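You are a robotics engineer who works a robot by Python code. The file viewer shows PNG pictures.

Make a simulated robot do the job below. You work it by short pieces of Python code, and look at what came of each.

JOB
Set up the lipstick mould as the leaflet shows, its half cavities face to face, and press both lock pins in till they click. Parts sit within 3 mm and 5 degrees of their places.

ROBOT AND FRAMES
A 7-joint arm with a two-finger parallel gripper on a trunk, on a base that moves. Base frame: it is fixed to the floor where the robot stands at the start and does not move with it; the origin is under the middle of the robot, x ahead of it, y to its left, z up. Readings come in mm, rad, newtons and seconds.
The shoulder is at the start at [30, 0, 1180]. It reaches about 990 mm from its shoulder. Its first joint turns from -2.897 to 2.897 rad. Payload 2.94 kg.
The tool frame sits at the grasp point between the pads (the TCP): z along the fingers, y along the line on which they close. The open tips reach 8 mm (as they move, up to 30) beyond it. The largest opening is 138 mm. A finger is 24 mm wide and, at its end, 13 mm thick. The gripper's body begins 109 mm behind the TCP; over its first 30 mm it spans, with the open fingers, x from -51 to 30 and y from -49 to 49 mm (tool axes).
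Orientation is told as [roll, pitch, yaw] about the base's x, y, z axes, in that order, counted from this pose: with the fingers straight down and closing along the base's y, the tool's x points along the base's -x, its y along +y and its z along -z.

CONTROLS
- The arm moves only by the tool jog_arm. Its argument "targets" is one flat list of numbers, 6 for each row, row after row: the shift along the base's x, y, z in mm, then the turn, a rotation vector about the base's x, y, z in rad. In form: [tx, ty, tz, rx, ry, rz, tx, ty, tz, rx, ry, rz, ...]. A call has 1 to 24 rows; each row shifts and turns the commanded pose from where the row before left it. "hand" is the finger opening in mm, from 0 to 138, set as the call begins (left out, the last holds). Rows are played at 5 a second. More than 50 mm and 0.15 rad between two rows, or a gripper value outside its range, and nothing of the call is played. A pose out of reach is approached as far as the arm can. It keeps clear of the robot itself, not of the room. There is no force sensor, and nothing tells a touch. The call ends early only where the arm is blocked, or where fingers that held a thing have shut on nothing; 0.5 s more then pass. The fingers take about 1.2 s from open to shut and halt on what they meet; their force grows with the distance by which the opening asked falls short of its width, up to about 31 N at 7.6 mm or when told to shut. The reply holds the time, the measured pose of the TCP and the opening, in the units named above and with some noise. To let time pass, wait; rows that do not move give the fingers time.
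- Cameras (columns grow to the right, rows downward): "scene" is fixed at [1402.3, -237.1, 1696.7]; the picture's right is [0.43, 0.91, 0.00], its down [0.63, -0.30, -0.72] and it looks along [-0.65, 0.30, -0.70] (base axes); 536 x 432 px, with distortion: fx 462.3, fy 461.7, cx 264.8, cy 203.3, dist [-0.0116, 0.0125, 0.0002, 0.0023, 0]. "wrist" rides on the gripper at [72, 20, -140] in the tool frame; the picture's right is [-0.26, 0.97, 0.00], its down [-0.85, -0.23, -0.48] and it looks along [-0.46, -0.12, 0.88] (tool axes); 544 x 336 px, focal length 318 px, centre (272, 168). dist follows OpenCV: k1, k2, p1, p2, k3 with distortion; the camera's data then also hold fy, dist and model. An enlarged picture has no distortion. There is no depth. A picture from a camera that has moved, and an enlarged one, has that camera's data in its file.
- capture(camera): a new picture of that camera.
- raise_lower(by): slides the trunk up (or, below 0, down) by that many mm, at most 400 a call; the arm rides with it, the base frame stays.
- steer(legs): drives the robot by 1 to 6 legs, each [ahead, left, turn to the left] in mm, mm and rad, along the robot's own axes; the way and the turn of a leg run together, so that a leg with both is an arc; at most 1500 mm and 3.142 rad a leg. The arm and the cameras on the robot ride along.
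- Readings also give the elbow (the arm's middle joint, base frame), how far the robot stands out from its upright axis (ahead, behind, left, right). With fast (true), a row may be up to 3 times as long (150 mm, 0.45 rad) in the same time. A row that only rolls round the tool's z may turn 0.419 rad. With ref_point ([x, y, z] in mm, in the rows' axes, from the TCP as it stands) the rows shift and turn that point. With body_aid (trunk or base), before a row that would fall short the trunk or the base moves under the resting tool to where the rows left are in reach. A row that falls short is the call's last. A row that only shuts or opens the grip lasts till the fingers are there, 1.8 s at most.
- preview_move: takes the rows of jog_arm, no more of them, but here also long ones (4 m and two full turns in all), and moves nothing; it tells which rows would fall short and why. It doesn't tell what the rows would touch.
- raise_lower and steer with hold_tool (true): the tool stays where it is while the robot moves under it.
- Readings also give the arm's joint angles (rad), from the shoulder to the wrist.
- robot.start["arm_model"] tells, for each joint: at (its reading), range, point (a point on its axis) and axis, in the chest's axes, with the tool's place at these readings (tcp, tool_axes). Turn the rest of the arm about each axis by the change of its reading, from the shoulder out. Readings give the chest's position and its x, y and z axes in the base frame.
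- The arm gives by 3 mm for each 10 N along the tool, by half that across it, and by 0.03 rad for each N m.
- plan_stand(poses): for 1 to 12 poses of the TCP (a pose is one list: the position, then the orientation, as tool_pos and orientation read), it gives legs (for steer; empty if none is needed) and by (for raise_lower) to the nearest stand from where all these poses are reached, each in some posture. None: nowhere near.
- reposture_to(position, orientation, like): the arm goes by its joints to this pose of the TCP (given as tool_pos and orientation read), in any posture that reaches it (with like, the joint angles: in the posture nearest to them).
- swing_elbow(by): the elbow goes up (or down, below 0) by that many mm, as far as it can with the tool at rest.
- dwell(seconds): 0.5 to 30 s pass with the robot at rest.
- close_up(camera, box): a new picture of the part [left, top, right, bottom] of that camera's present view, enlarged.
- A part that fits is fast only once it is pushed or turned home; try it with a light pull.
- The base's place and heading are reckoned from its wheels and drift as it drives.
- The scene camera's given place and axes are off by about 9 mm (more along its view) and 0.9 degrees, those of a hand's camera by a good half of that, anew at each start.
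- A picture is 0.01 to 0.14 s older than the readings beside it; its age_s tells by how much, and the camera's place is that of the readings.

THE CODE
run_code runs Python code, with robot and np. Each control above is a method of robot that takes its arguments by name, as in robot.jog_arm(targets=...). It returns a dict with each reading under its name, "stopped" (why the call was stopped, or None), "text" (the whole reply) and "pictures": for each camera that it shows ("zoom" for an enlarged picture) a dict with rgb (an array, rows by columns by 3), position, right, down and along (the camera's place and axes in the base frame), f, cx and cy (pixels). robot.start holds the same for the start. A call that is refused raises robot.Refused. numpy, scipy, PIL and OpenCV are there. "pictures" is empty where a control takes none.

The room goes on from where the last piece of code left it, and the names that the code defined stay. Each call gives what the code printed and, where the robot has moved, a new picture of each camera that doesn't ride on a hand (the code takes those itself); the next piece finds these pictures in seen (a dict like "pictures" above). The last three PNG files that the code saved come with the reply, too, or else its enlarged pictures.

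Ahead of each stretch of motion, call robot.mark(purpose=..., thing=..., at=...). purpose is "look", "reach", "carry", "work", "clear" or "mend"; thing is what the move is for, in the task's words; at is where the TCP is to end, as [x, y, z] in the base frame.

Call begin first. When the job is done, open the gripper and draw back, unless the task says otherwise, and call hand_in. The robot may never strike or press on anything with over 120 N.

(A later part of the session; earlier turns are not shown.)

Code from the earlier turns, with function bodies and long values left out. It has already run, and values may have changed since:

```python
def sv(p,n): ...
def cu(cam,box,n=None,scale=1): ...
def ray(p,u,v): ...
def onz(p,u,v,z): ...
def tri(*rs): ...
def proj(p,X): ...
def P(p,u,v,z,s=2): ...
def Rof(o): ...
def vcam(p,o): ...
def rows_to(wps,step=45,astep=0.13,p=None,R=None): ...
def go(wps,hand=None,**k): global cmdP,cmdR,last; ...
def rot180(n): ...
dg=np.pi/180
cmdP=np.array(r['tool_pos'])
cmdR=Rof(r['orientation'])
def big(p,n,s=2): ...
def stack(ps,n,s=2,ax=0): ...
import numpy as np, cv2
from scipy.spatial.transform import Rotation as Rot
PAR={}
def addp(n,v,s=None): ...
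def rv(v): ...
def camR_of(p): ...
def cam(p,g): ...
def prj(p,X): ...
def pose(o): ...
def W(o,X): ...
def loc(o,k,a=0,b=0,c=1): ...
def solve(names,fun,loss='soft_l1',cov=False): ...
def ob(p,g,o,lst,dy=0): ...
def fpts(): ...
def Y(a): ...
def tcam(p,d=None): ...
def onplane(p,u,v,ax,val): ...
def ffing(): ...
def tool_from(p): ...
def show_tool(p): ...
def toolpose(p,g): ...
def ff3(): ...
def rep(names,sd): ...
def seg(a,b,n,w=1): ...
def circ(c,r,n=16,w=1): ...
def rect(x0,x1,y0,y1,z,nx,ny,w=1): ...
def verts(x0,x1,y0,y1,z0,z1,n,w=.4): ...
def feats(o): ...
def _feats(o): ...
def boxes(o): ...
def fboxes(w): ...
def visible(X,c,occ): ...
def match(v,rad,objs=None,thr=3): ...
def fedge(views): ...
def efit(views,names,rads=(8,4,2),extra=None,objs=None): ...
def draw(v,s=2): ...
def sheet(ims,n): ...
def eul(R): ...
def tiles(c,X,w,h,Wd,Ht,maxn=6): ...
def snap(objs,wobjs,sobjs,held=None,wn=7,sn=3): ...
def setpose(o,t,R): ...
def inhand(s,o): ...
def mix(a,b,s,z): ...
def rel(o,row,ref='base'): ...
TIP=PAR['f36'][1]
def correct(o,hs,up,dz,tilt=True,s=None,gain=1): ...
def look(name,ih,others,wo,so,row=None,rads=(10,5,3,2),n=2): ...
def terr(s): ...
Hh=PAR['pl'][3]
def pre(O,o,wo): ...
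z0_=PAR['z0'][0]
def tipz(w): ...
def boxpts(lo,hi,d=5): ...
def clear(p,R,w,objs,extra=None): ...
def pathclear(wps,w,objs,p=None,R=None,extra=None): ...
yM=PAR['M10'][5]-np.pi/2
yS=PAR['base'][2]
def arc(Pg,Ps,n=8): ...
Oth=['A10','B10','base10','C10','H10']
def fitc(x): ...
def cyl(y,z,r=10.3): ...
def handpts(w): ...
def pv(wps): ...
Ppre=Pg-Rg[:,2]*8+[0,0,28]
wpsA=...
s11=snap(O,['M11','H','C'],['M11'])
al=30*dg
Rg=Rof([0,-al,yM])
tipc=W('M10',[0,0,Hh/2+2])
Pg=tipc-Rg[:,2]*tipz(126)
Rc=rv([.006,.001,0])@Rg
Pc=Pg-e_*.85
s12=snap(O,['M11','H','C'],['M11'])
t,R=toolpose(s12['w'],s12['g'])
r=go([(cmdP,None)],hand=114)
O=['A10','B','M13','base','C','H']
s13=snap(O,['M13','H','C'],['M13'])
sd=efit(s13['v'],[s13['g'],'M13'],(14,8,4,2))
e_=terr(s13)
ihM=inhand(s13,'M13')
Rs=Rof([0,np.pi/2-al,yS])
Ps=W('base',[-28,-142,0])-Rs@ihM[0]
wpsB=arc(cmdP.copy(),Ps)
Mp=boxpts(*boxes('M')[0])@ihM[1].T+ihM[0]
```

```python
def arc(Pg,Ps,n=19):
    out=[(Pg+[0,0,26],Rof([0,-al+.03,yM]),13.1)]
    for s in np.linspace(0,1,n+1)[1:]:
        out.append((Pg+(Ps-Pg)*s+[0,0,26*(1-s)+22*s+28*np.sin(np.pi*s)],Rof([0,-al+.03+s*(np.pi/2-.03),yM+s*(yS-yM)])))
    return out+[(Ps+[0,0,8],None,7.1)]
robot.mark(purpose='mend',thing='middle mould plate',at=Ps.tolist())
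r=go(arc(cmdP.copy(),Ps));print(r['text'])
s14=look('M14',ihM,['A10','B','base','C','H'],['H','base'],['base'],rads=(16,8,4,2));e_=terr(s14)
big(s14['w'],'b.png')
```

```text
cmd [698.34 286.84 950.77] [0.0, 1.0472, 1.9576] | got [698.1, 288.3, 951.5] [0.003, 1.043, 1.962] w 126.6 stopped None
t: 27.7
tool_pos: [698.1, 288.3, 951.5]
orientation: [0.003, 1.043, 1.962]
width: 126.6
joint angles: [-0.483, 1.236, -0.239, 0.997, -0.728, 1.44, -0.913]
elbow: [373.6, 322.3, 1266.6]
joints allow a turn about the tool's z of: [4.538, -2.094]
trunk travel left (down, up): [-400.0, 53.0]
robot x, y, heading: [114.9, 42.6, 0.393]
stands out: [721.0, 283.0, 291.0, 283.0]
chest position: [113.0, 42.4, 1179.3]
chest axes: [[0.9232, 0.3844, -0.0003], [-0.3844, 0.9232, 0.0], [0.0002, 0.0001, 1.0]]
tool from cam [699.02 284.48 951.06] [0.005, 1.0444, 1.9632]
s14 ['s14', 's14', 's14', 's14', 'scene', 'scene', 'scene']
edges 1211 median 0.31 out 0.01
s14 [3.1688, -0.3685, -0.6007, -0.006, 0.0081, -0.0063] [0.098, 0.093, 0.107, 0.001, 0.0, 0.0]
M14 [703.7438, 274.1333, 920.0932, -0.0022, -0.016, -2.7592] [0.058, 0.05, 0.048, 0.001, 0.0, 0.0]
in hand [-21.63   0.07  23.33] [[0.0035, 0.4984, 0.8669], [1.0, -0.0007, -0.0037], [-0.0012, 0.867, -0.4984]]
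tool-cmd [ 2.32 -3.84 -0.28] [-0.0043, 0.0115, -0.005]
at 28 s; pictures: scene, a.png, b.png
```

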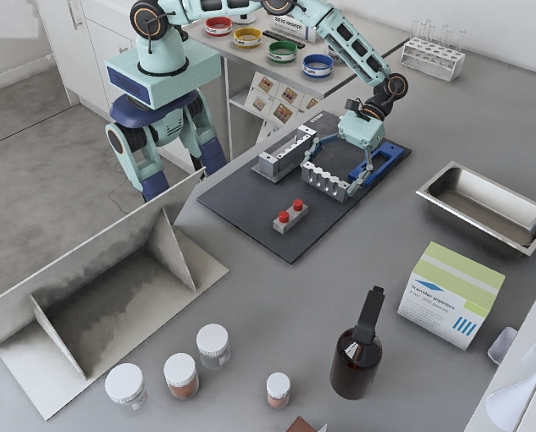

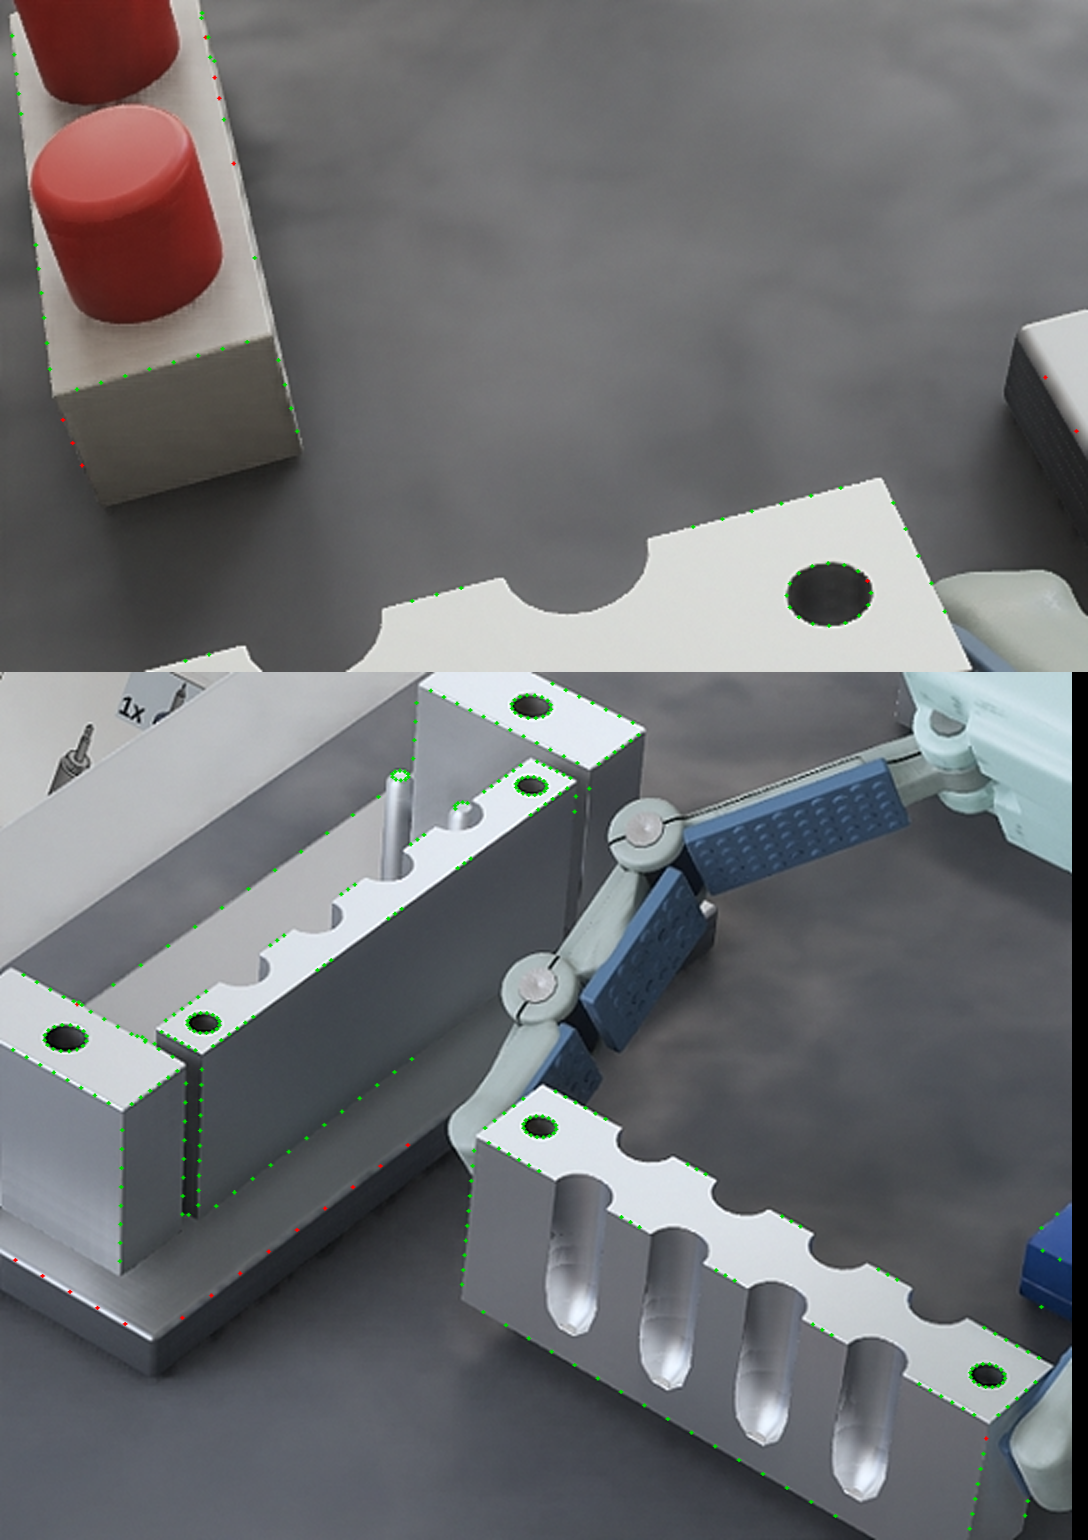

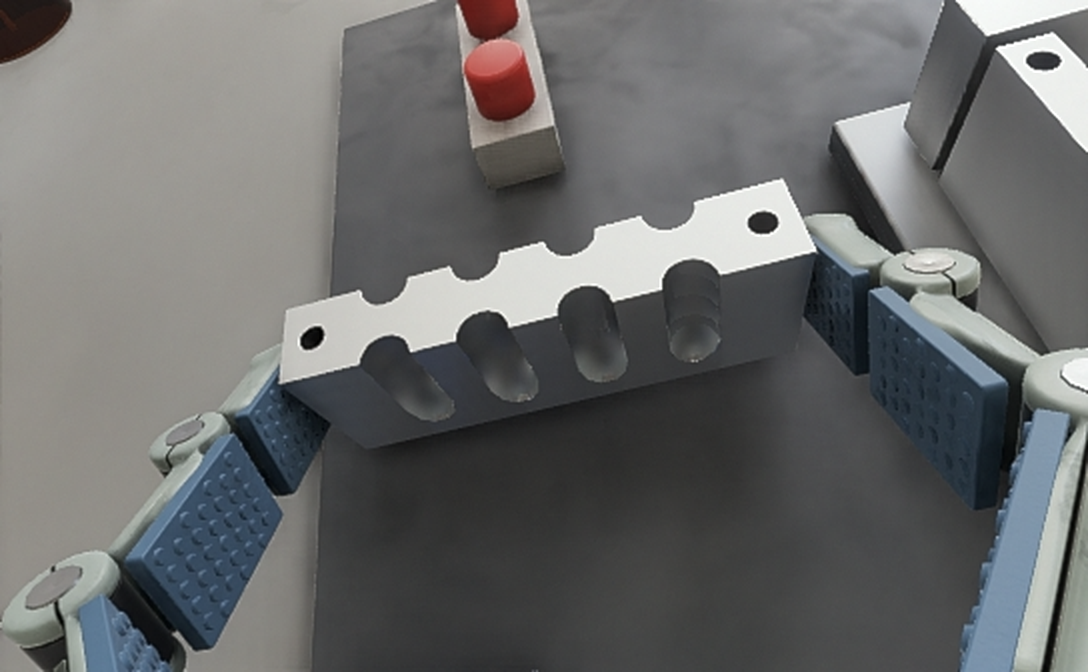

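```python
upM=pose('M14')[1][:,2];wv=np.cross(upM,[0,0,1])
r=go([(cmdP+[0,0,-5],rv(wv)@cmdR),(cmdP+[0,0,-7.9],None,1.5)])
s15=look('M15',s14['ih'],['A10','B','base','C','H'],['H','base'],[],rads=(16,8,4,2));print(PAR['M15'][2]-z0_)
assert abs(PAR['M15'][2]-z0_)<.8 and abs(PAR['M15'][3:5]).max()<.02
r=go([(cmdP,None)],hand=138)
s16=look('M16',s15['ih'],['A10','B','base','C','H'],['H','base'],[],rads=(16,8,4,2))
```

```text
cmd [698.34 286.84 942.87] [-0.0321, 1.0492, 1.9298] | got [699.4, 285.6, 943.1] [-0.032, 1.049, 1.931] w 126.6 stopped None
tool from cam [699.59 284.13 942.18] [-0.032, 1.0516, 1.9318]
s15 ['s15', 's15', 's15', 's15', 's15', 'scene']
edges 470 median 0.27 out 0.0
s15 [2.2492, -0.2362, 1.2658, -0.0051, 0.0082, -0.0066] [0.112, 0.103, 0.108, 0.001, 0.0, 0.0]
M15 [703.9884, 273.9798, 913.0511, 0.0061, 0.0015, -2.7596] [0.058, 0.05, 0.047, 0.001, 0.0, 0.0]
in hand [-21.59   0.07  23.38] [[0.0041, 0.4999, 0.8661], [1.0, 0.0002, -0.0048], [-0.0026, 0.8661, -0.4999]]
0.58426710863057
cmd [698.34 286.84 942.87] [-0.0321, 1.0492, 1.9298] | got [698.3, 286.5, 943.7] [-0.034, 1.049, 1.931] w 137.9 stopped None
tool from cam [698.66 287.68 943.91] [-0.0334, 1.0471, 1.9319]
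s16 ['s16', 's16', 's16', 's16', 's16', 'scene']
edges 428 median 0.32 out 0.01
s16 [1.0362, -3.513, 0.2334, -0.0027, -0.0011, -0.0027] [0.145, 0.132, 0.134, 0.001, 0.001, 0.001]
M16 [703.9532, 275.0032, 912.6779, -0.0004, 0.0114, -2.7523] [0.066, 0.069, 0.071, 0.001, 0.001, 0.001]
in hand [-22.72  -0.19  24.15] [[0.0055, 0.497, 0.8677], [1.0, -0.0019, -0.0053], [-0.0009, 0.8678, -0.497]]
at 29 s; pictures: scene, a.png
```

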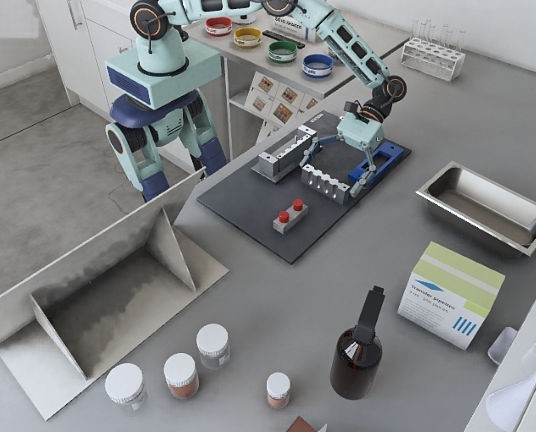

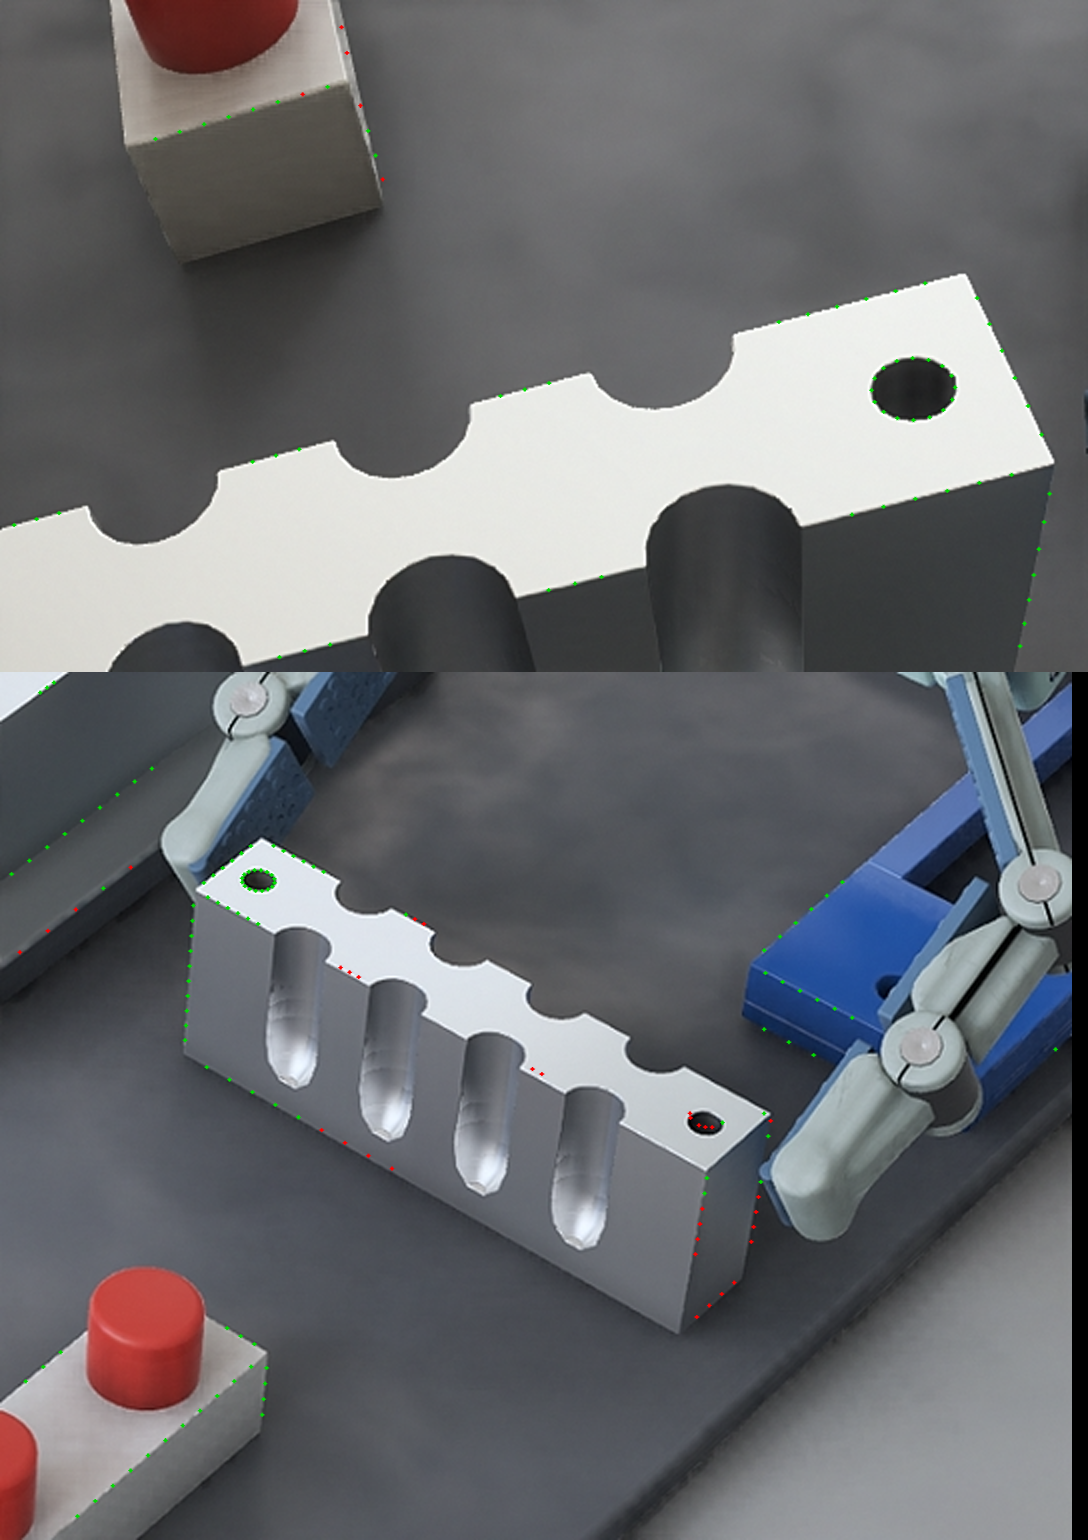

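```python
addp('M17',[704.0,274.1,-2.7596+np.pi],[5,5,.1])
O=['A10','B','M17','base','C','H']
T=W('M17',[0,0,Hh+TIP+16])-[1,-1,0];p0=cmdP.copy()
w1_=[(p0+[0,0,28],Rof([-.02,1.0,1.94]),14.1),(p0+[0,0,56],Rof([0,.9,1.9]),28.1)]
p1=w1_[-1][0]
w2_=[(p1+(T-p1)*s+[0,0,14*np.sin(np.pi*s)],Rof([0,.9*(1-s),1.9+s*(.382-1.9)])) for s in np.linspace(0,1,15)[1:]]
pathclear(w1_,138,O);pathclear(w2_,52,O,*w1_[-1][:2]);pathclear(w2_[:5],138,O,*w1_[-1][:2]);pv(w1_+w2_)
robot.mark(purpose='mend',thing='middle mould plate',at=(T-[0,0,26]).tolist())
go(w1_);r=go(w2_,hand=54);print(r['text'])
def pre(O,o,wo,fit=True,rads=(12,6,3,2)):
    s=snap(O,[o]+wo,[o]);nm=[s['g']]+([o] if fit else [])
    sd=efit(s['v'],nm,rads);rep(nm,sd);s['e']=terr(s)
    t,R=toolpose(s['w'],s['g']);s['R']=R;s['tipw']=t+R@[0,0,TIP];s['tip']=(s['tipw']-pose(o)[0])@pose(o)[1];print(eul(R),'obj yaw',PAR[o][-1],'tip in obj',s['tip'])
    sheet([draw(s['v'][0]),draw([v for v in s['v'] if v['g']=='scene'][0])],'a.png');return s
s17=pre(O,'M17',['base','C','H'])
```

```text
{'mat': 22.1, 'A10': 22.2, 'B': 46.1, 'M17': 5.5, 'base': 20.7, 'C': 32.0, 'H': 107.2}
{'mat': 60.8, 'A10': 73.8, 'B': 116.8, 'M17': 17.2, 'base': 77.9, 'C': 58.5, 'H': 61.4}
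{'mat': 75.2, 'A10': 40.2, 'B': 116.8, 'M17': 31.4, 'base': 66.6, 'C': 88.6, 'H': 91.6}
every row is in reach
cmd [698.34 286.84 998.87] [0.0, 0.9, 1.9] | got [697.8, 285.9, 1000.8] [0.002, 0.9, 1.911] w 137.9 stopped None
cmd [703.   275.1  999.24] [0.0, 0.0, 0.382] | got [701.8, 274.1, 999.5] [-0.004, 0.004, 0.381] w 54.0 stopped None
t: 33.4
tool_pos: [701.8, 274.1, 999.5]
orientation: [-0.004, 0.004, 0.381]
width: 54.0
joint angles: [-0.042, 0.792, -0.098, 1.279, 0.073, 1.077, -0.047]
elbow: [395.8, 168.4, 1407.0]
joints allow a turn about the tool's z of: [3.491, -3.491]
trunk travel left (down, up): [-400.0, 53.0]
robot x, y, heading: [114.9, 42.6, 0.393]
stands out: [684.0, 283.0, 283.0, 283.0]
chest position: [112.9, 42.4, 1179.2]
chest axes: [[0.9232, 0.3844, -0.0002], [-0.3844, 0.9232, 0.0], [0.0002, 0.0001, 1.0]]
tool from cam [700.49 275.53 999.27] [-0.0031, 0.0027, 0.3806]
s17 ['s17', 's17', 's17', 's17', 's17', 'scene']
edges 543 median 0.22 out 0.0
s17 [2.6312, -1.6283, -0.1879, 0.0006, -0.0003, -0.0] [0.138, 0.116, 0.099, 0.0, 0.001, 0.0]
M17 [704.2194, 274.164, 0.3821] [0.028, 0.03, 0.0]
tool-cmd [ 0.16 -1.12 -0.13] [-0.0033, 0.0011, -0.0014]
[-0.0027, 0.0022, 0.3806] obj yaw 0.38207960569971894 tip in obj [-1.11  0.16 60.35]
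at 33 s; pictures: scene, a.png
```

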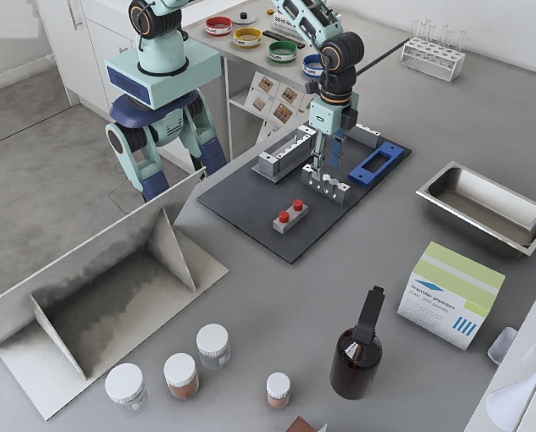

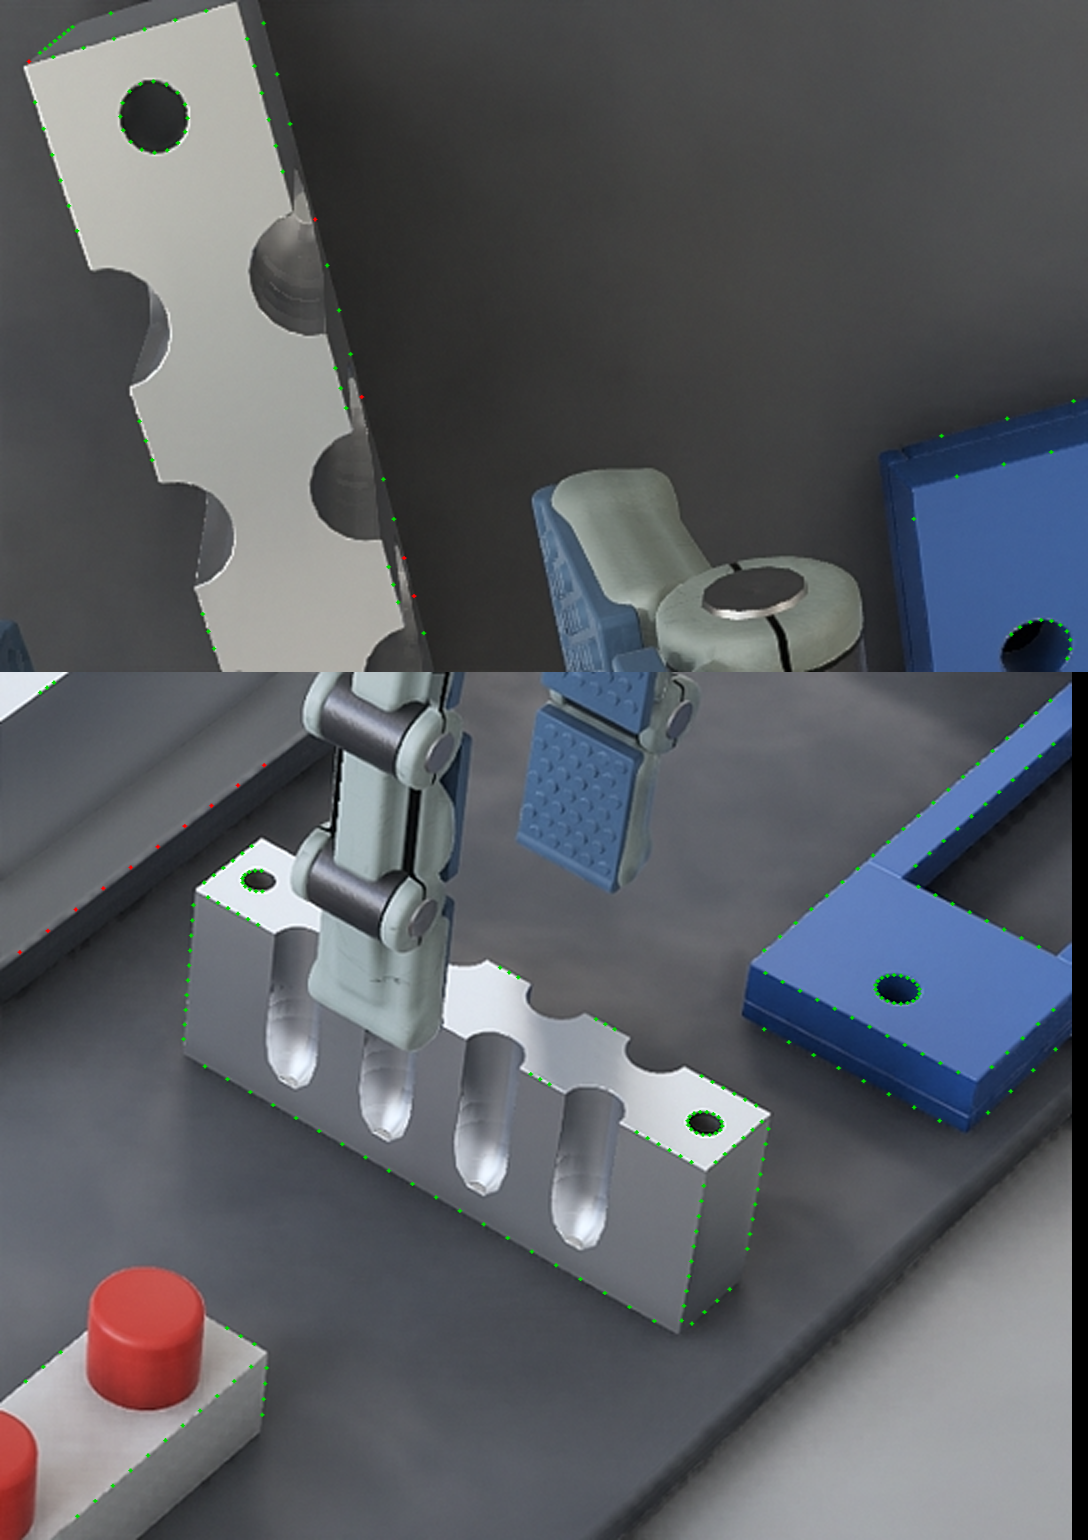

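```python
goal=W('M17',[0,0,Hh-10.5]);p=cmdP+goal-s17['tipw']
robot.mark(purpose='reach',thing='middle mould plate',at=p.tolist())
go([(p,Y(.383),7)])
s18=pre(O,'M17',['base','C','H'])
assert abs(s18['tip'][1])<1.5 and abs(s18['tip'][0])<2.5
go([(cmdP+(goal-s18['tipw'])*[.7,.7,0],None)],hand=0)
s19=look('M19',inhand(s18,'M17'),['A10','B','base','C','H'],['H','C'],[])
```

```text
cmd [704.09 275.37 972.87] [0.0, 0.0, 0.383] | got [703.6, 275.9, 972.5] [-0.006, 0.004, 0.383] w 54.0 stopped None
tool from cam [702.98 276.71 971.41] [-0.0049, 0.004, 0.3844]
s18 ['s18', 's18', 's18', 's18', 'scene']
edges 440 median 0.23 out 0.0
s18 [1.515, -1.9999, 1.1701, 0.0017, -0.0001, -0.0014] [0.123, 0.101, 0.097, 0.0, 0.001, 0.0]
M17 [704.2022, 274.1722, 0.382] [0.028, 0.029, 0.0]
tool-cmd [ 0.43 -0.52 -0.27] [-0.0043, 0.0018, -0.0]
[-0.0033, 0.0033, 0.383] obj yaw 0.38196085247401373 tip in obj [ 0.46  0.42 33.84]
cmd [703.92 274.97 972.87] [0.0, 0.0, 0.383] | got [702.5, 275.0, 972.7] [-0.007, 0.004, 0.384] w 22.0 stopped None
tool from cam [703.11 275.04 973.06] [-0.0071, 0.0039, 0.3845]
s19 ['s19', 's19', 's19', 'scene']
edges 466 median 0.23 out 0.0
s19 [1.6642, -1.5554, -0.453, 0.0021, -0.0002, -0.0011] [0.152, 0.119, 0.102, 0.0, 0.001, 0.0]
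M19 [704.1442, 274.186, 912.6586, 0.0217, 0.0015, 0.3799] [0.066, 0.081, 0.054, 0.002, 0.001, 0.001]
in hand [ 0.26  1.01 59.98] [[-1.0, -0.0034, 0.0015], [-0.0035, 0.9996, -0.0269], [-0.0014, -0.0269, -0.9996]]
at 36 s; pictures: scene, a.png
```

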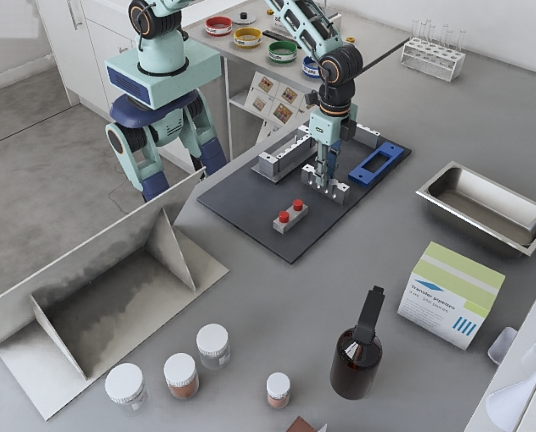

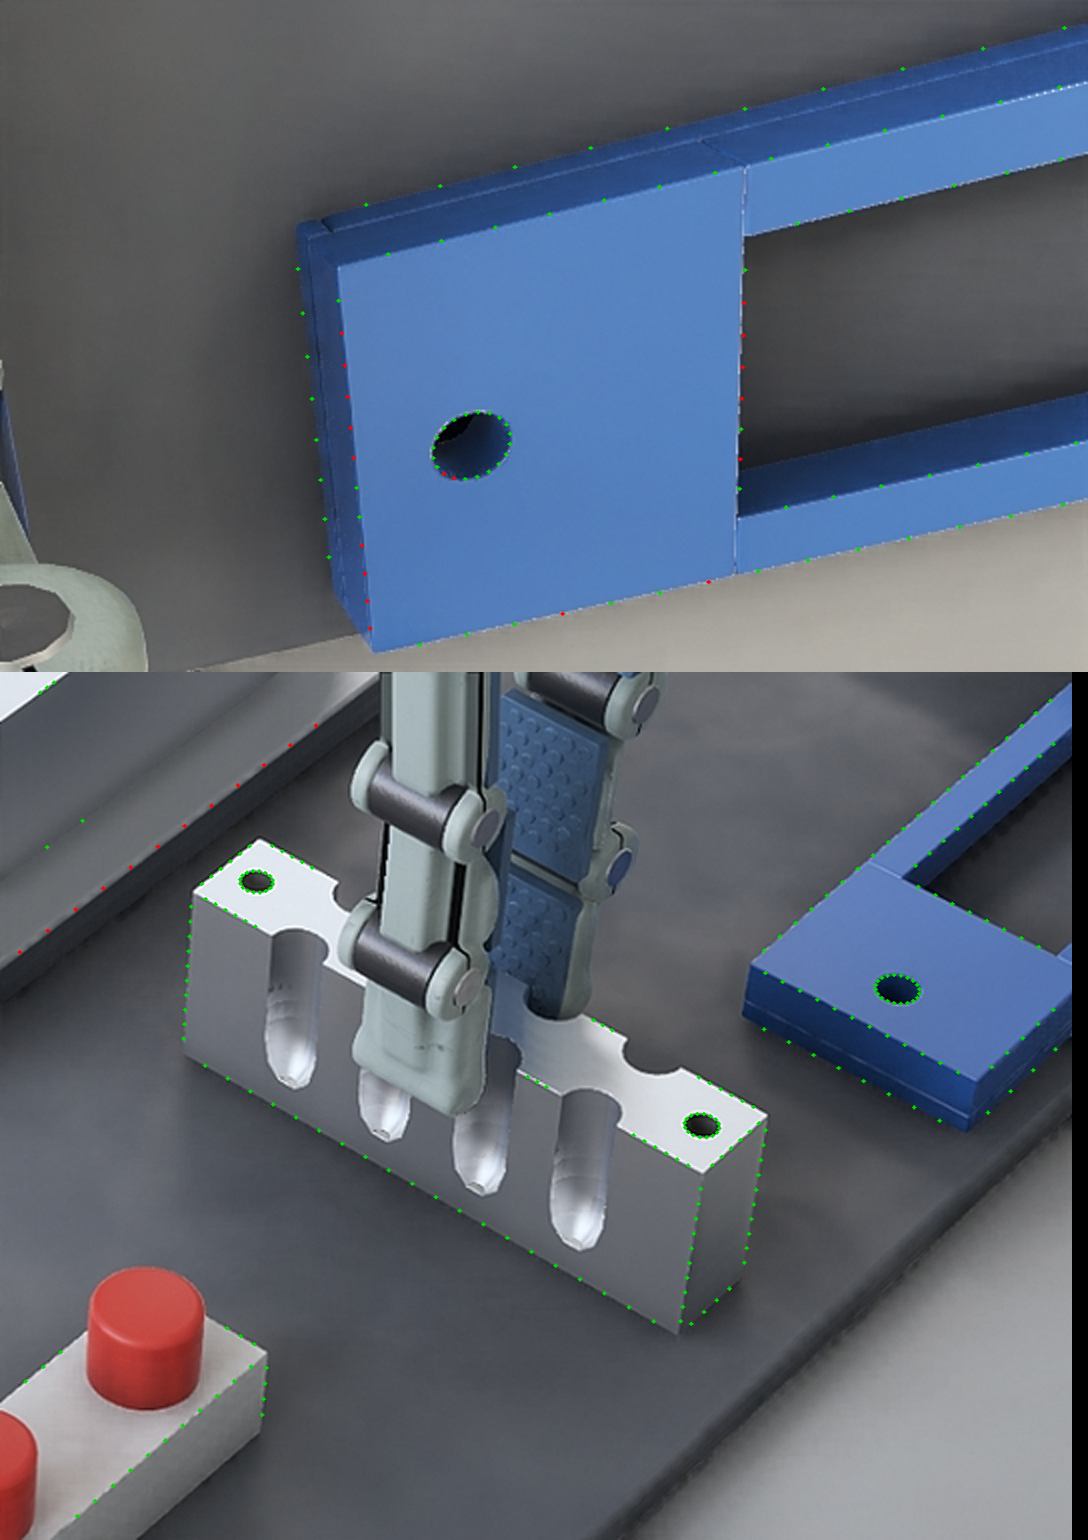

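```python
yb=PAR['base'][2];Hp=PAR['bs'][7];pit=PAR['bs'][9]
T=W('base',[0,0.4,Hp+8+60])-[.5,.5,0];p0=cmdP.copy()
robot.mark(purpose='carry',thing='middle mould plate',at=[float(T[0]),float(T[1]),997.])
wps=[(mix(p0,T,0,1003),None,15.1),(mix(p0,T,.06,1034),Y(.48)),(mix(p0,T,.2,1054),Y(.72)),(mix(p0,T,.97,1054),Y(yb-.03)),(T,Y(yb),9.5)]
Mp=boxpts(*boxes('M')[0])@s19['ih'][1].T+s19['ih'][0];pathclear(wps,22,['A10','base','C','H'],extra=Mp);pv(wps)
go(wps)
OM=['A10','B','base','C','H']
s20=look('M20',s19['ih'],OM,['base','A10'],['base'],0,rads=(14,8,4,2));terr(s20)
```

```text
{'mat': 5.1, 'A10': 8.3, 'base': 8.8, 'C': 63.8, 'H': 77.6}
every row is in reach
cmd [ 558.91  249.98 1036.86] [0.0, 0.0, 1.9576] | got [557.8, 251.9, 1036.5] [0.0, 0.002, 1.96] w 22.0 stopped None
tool from cam [ 558.54  249.58 1036.3 ] [0.0013, 0.0011, 1.9618]
s20 ['s20', 's20', 'scene']
edges 547 median 0.31 out 0.01
s20 [0.599, 2.239, 0.0928, -0.0, 0.0007, -0.0014] [0.183, 0.128, 0.164, 0.001, 0.001, 0.0]
M20 [558.3853, 251.3278, 976.4234, 0.0227, -0.0037, 1.9561] [0.089, 0.065, 0.074, 0.002, 0.001, 0.001]
in hand [ 0.13  0.78 59.97] [[-1.0, -0.0042, 0.0046], [-0.0043, 0.9998, -0.0207], [-0.0045, -0.0207, -0.9998]]
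holes rel dowels (x,y,z over mat) [[1.17, 1.11, 63.75], [1.17, 0.95, 64.16]] up [-0.0037, -0.0226, 0.9997] yaw err -0.0015
tool-cmd [ 0.23  1.85 -0.46] [-0.0015, 0.0015, 0.0028]
at 39 s; pictures: scene, a.png
```

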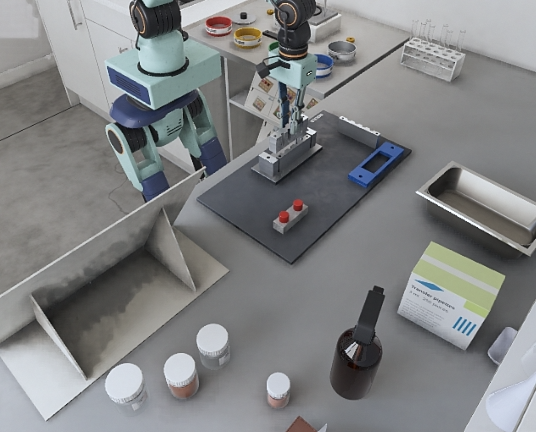

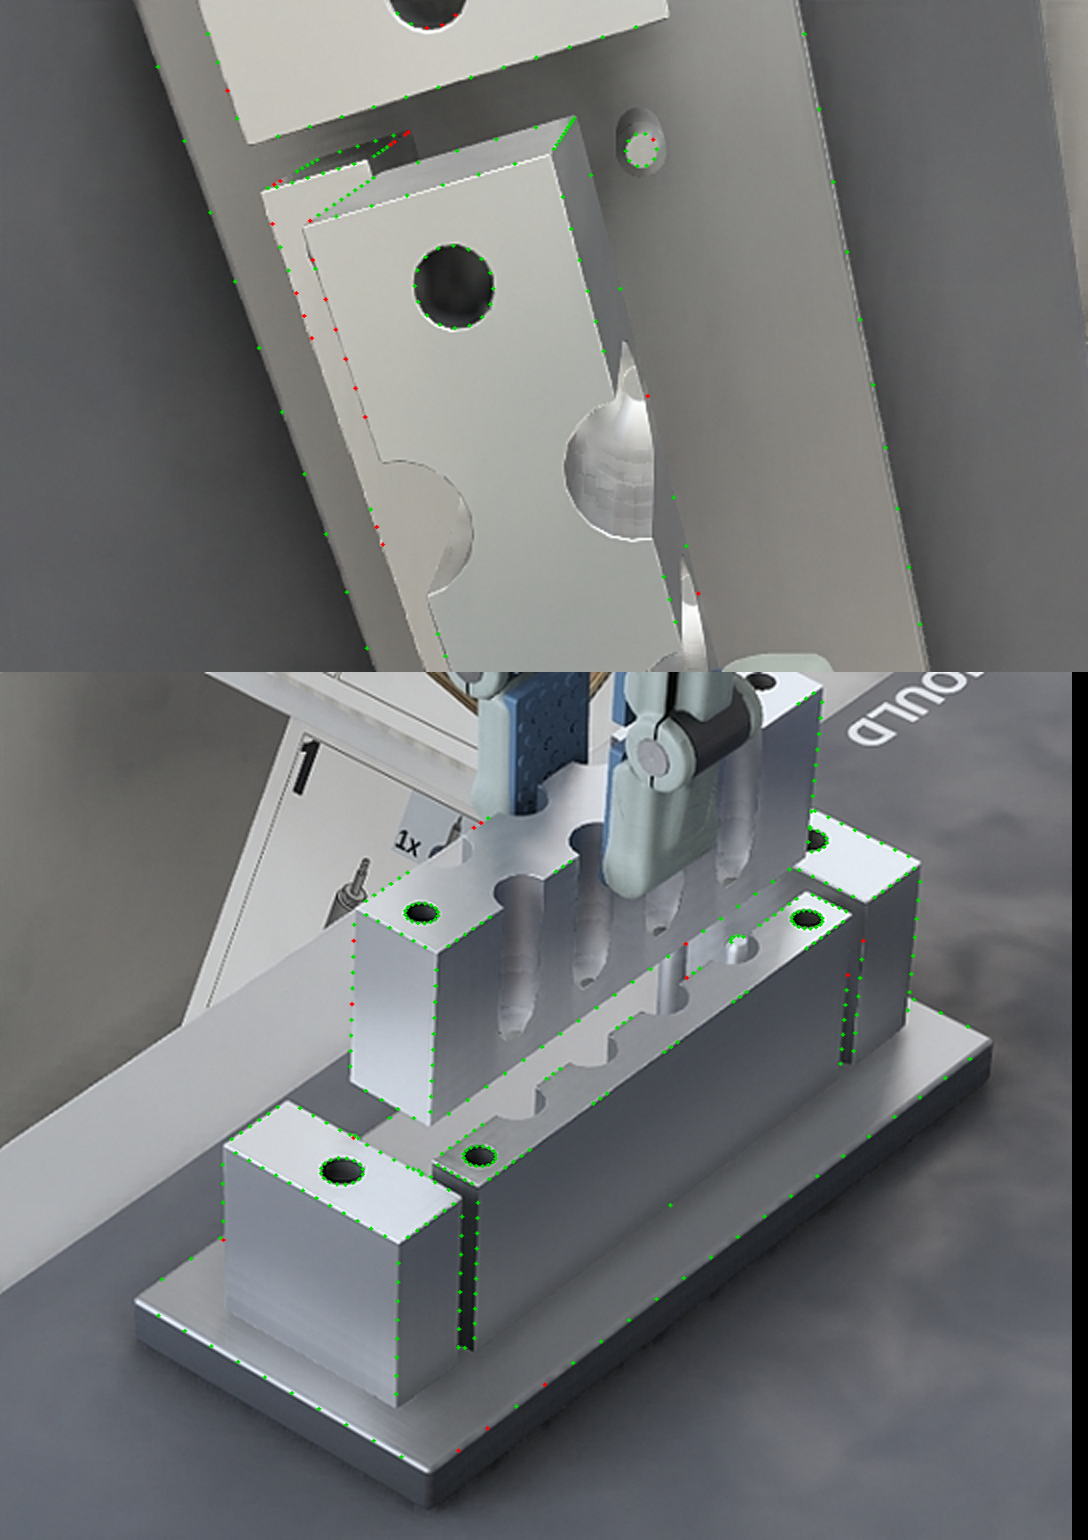

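```python
p,R=correct('M20',s20['hs']-[0,.6,0],s20['up'],-4)
go([(p,R,2.5),(p+[0,0,-15],None,4)])
s21=look('M21',s20['ih'],OM,['base','A10'],['base'],0);terr(s21)
```

```text
cmd [ 558.4   248.75 1017.86] [-0.0226, 0.0038, 1.959] | got [557.6, 249.9, 1017.4] [-0.023, 0.002, 1.96] w 22.0 stopped None
tool from cam [ 558.45  249.27 1016.61] [-0.0251, 0.0005, 1.9588]
s21 ['s21', 's21', 'scene']
edges 536 median 0.34 out 0.01
s21 [0.3754, 0.892, 0.1337, -0.0006, 0.0002, 0.0009] [0.17, 0.117, 0.109, 0.001, 0.001, 0.0]
M21 [559.3514, 250.0236, 956.5605, -0.0034, -0.0014, 1.9574] [0.094, 0.061, 0.063, 0.002, 0.001, 0.001]
in hand [ 0.22  0.92 60.13] [[-1.0, -0.0024, 0.0024], [-0.0024, 0.9998, -0.0212], [-0.0024, -0.0212, -0.9998]]
holes rel dowels (x,y,z over mat) [[-0.4, 0.64, 44.02], [-0.4, 0.62, 44.17]] up [-0.0014, 0.0034, 1.0] yaw err -0.0002
tool-cmd [ 0.32  1.32 -1.16] [0.0033, -0.0008, 0.0007]
at 41 s; pictures: scene, a.png
```

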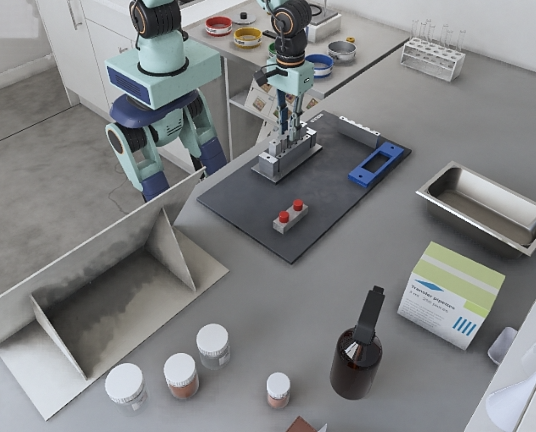

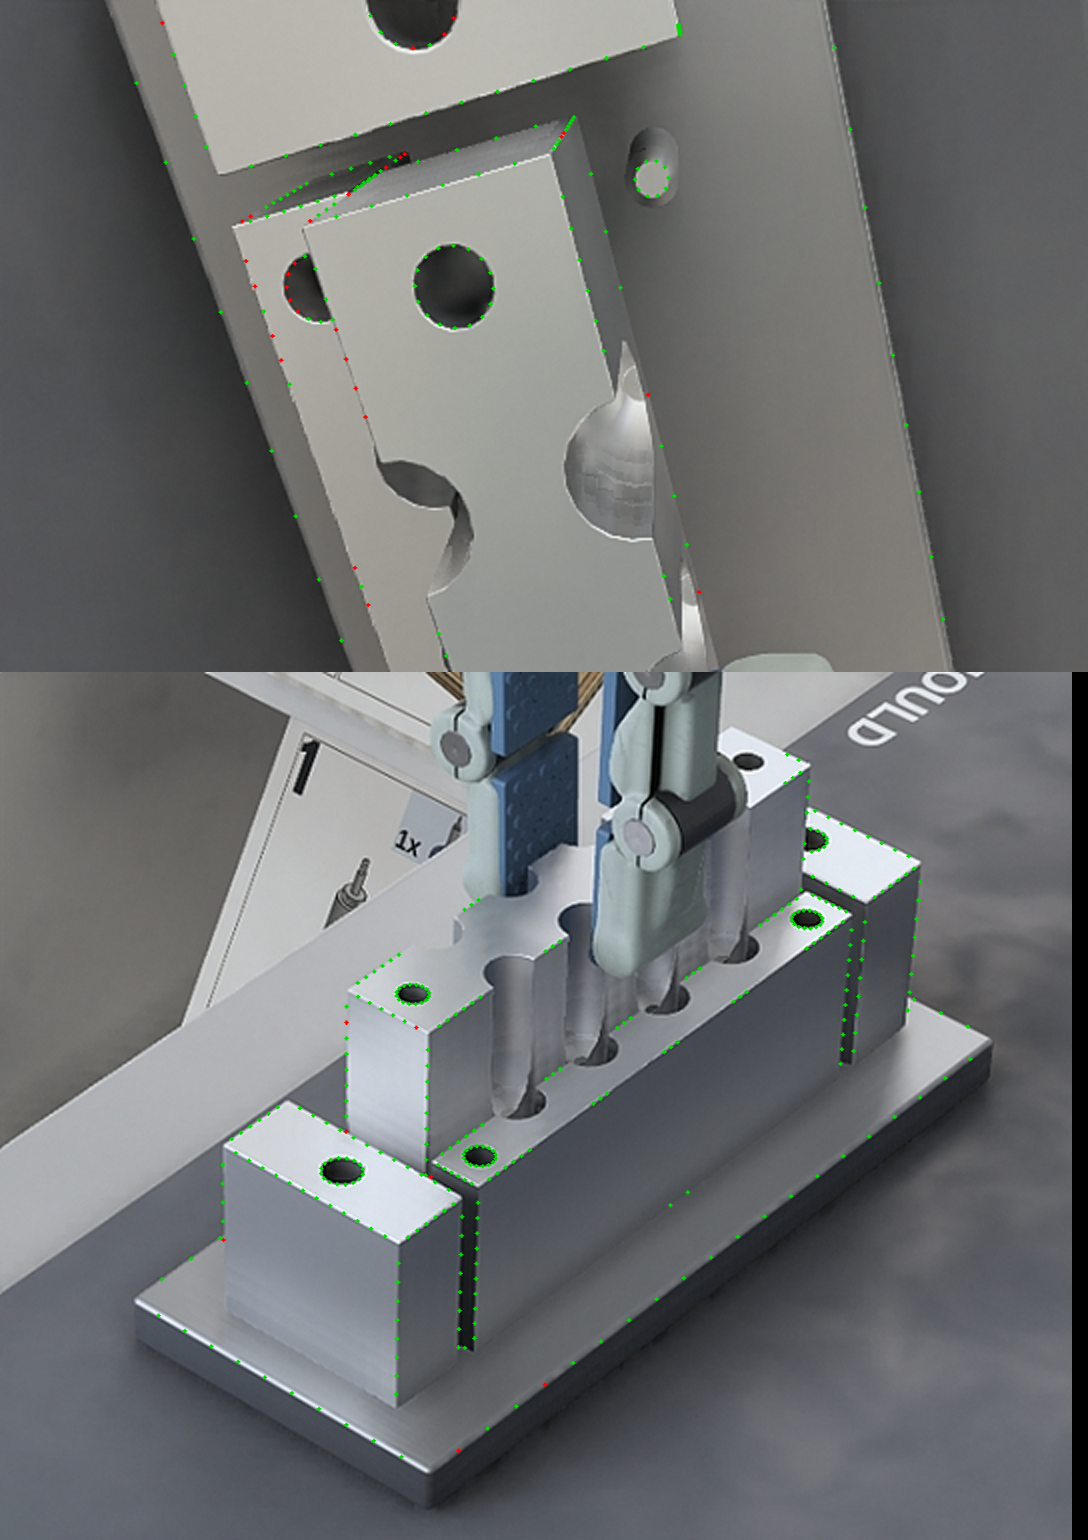

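```python
p,R=correct('M21',s21['hs']-[0,.15,0],s21['up'],-2.5,tilt=False)
go([(p,R,3),(p+[0,0,-6],None,3.1),(p+[0,0,-18],None,4.1)])
s22=look('M22',s21['ih'],OM,['base','A10'],['base'],0);terr(s22)
```

```text
cmd [558.69 249.31 997.36] [-0.0226, 0.0038, 1.9593] | got [558.9, 248.8, 996.7] [-0.023, 0.002, 1.96] w 22.0 stopped None
tool from cam [560.02 250.46 995.4 ] [-0.0226, 0.0026, 1.9603]
s22 ['s22', 's22', 'scene']
edges 520 median 0.37 out 0.01
s22 [-0.7641, -0.0913, 1.0522, 0.0006, 0.0001, -0.0] [0.158, 0.113, 0.107, 0.001, 0.001, 0.0]
M22 [559.7571, 250.2855, 936.3649, -0.0008, -0.0006, 1.9577] [0.109, 0.069, 0.06, 0.003, 0.001, 0.001]
in hand [ 0.23  0.95 60.13] [[-1.0, -0.0026, 0.0026], [-0.0027, 0.9998, -0.0219], [-0.0026, -0.0219, -0.9998]]
holes rel dowels (x,y,z over mat) [[-0.31, 0.15, 23.87], [-0.31, 0.16, 23.93]] up [-0.0006, 0.0008, 1.0] yaw err 0.0001
tool-cmd [ 0.54  1.15 -0.86] [0.0016, 0.0006, 0.0011]
at 43 s; pictures: scene, a.png
```

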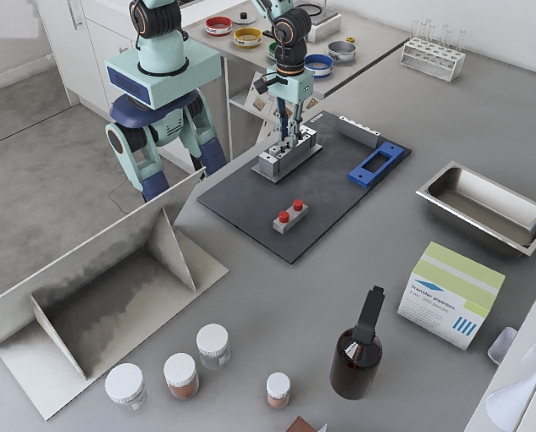

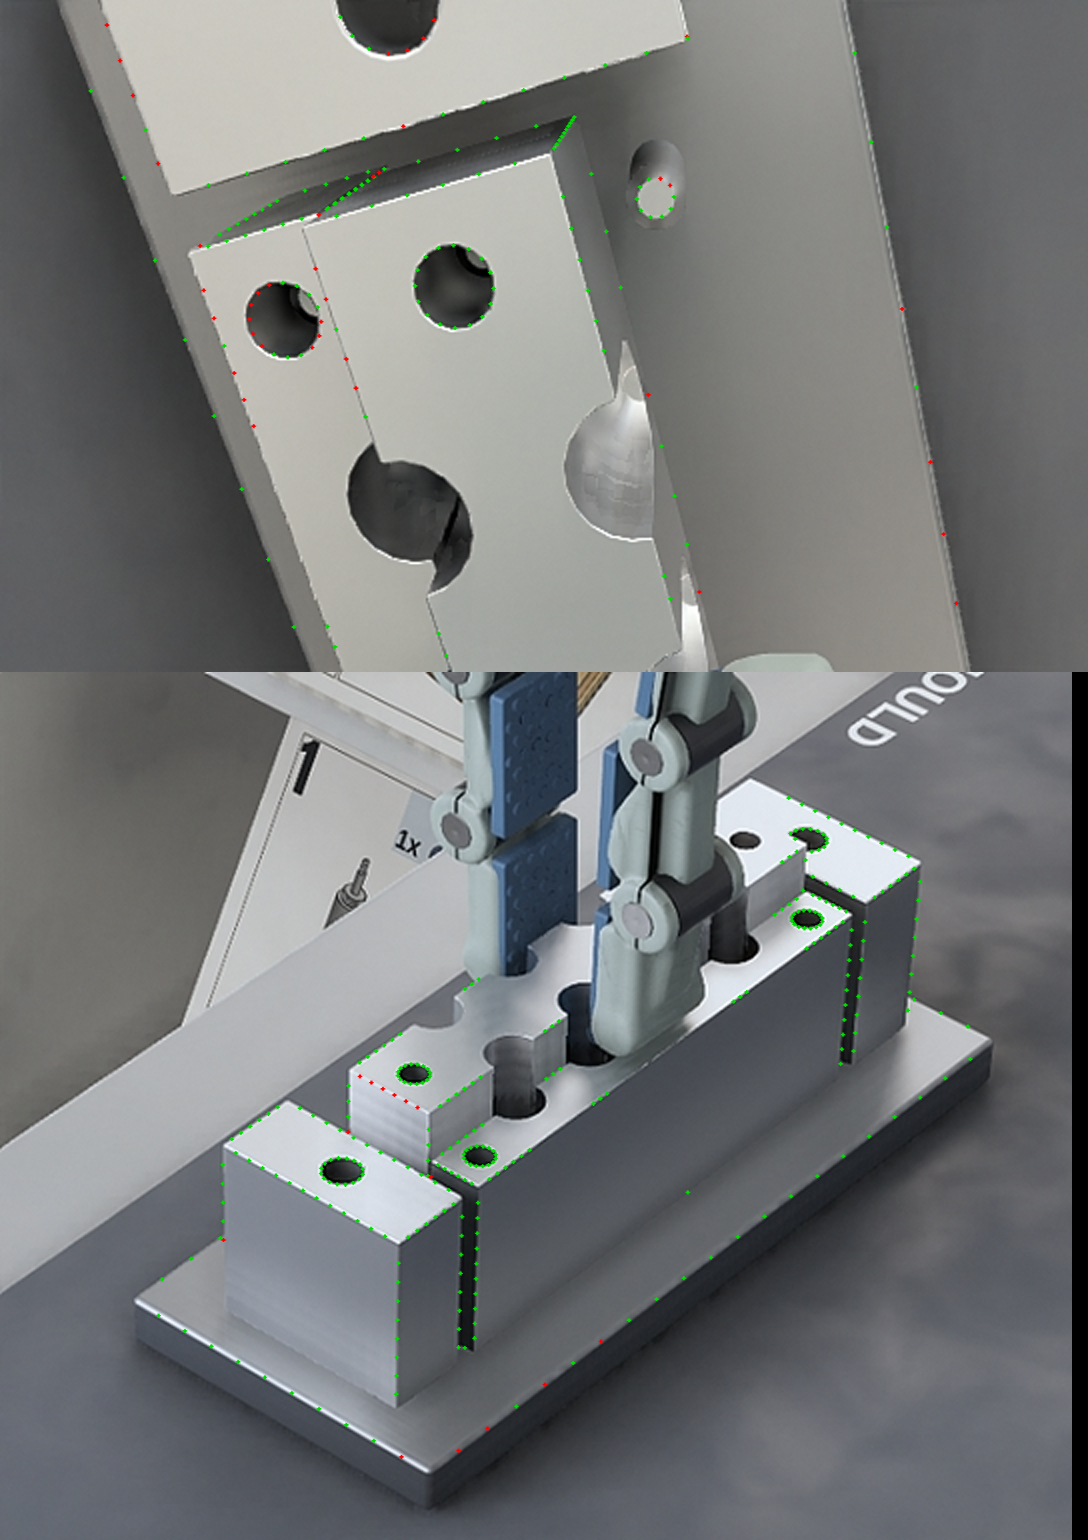

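```python
robot.mark(purpose='clear',thing='middle mould plate',at=(cmdP+[0,0,20]).tolist())
go([(cmdP,None)],hand=42)
ih_=(s22['ih'][0]+[0,0,12.1],s22['ih'][1])
s23=look('M23',ih_,OM,['base','A10'],['base','B'],0)
```

```text
cmd [558.69 249.31 997.36] [-0.0226, 0.0038, 1.9593] | got [557.6, 250.5, 998.6] [-0.023, 0.002, 1.96] w 41.6 stopped None
tool from cam [556.96 250.12 997.88] [-0.025, 0.0009, 1.9599]
s23 ['s23', 's23', 'scene', 'scene', 'scene']
edges 1099 median 0.35 out 0.02
s23 [1.31, 0.5359, -0.6113, 0.0017, -0.0, 0.0005] [0.155, 0.114, 0.106, 0.001, 0.001, 0.0]
M23 [560.1393, 251.0719, 924.7225, -0.011, -0.0064, 1.9534] [0.082, 0.068, 0.056, 0.002, 0.001, 0.001]
in hand [ 0.6   0.03 72.7 ] [[-1.0, -0.007, 0.0056], [-0.0071, 0.9999, -0.0146], [-0.0055, -0.0146, -0.9999]]
holes rel dowels (x,y,z over mat) [[0.27, -0.27, 11.9], [0.27, -0.72, 12.61]] up [-0.0063, 0.011, 0.9999] yaw err -0.0041
at 43 s; pictures: scene, a.png
```

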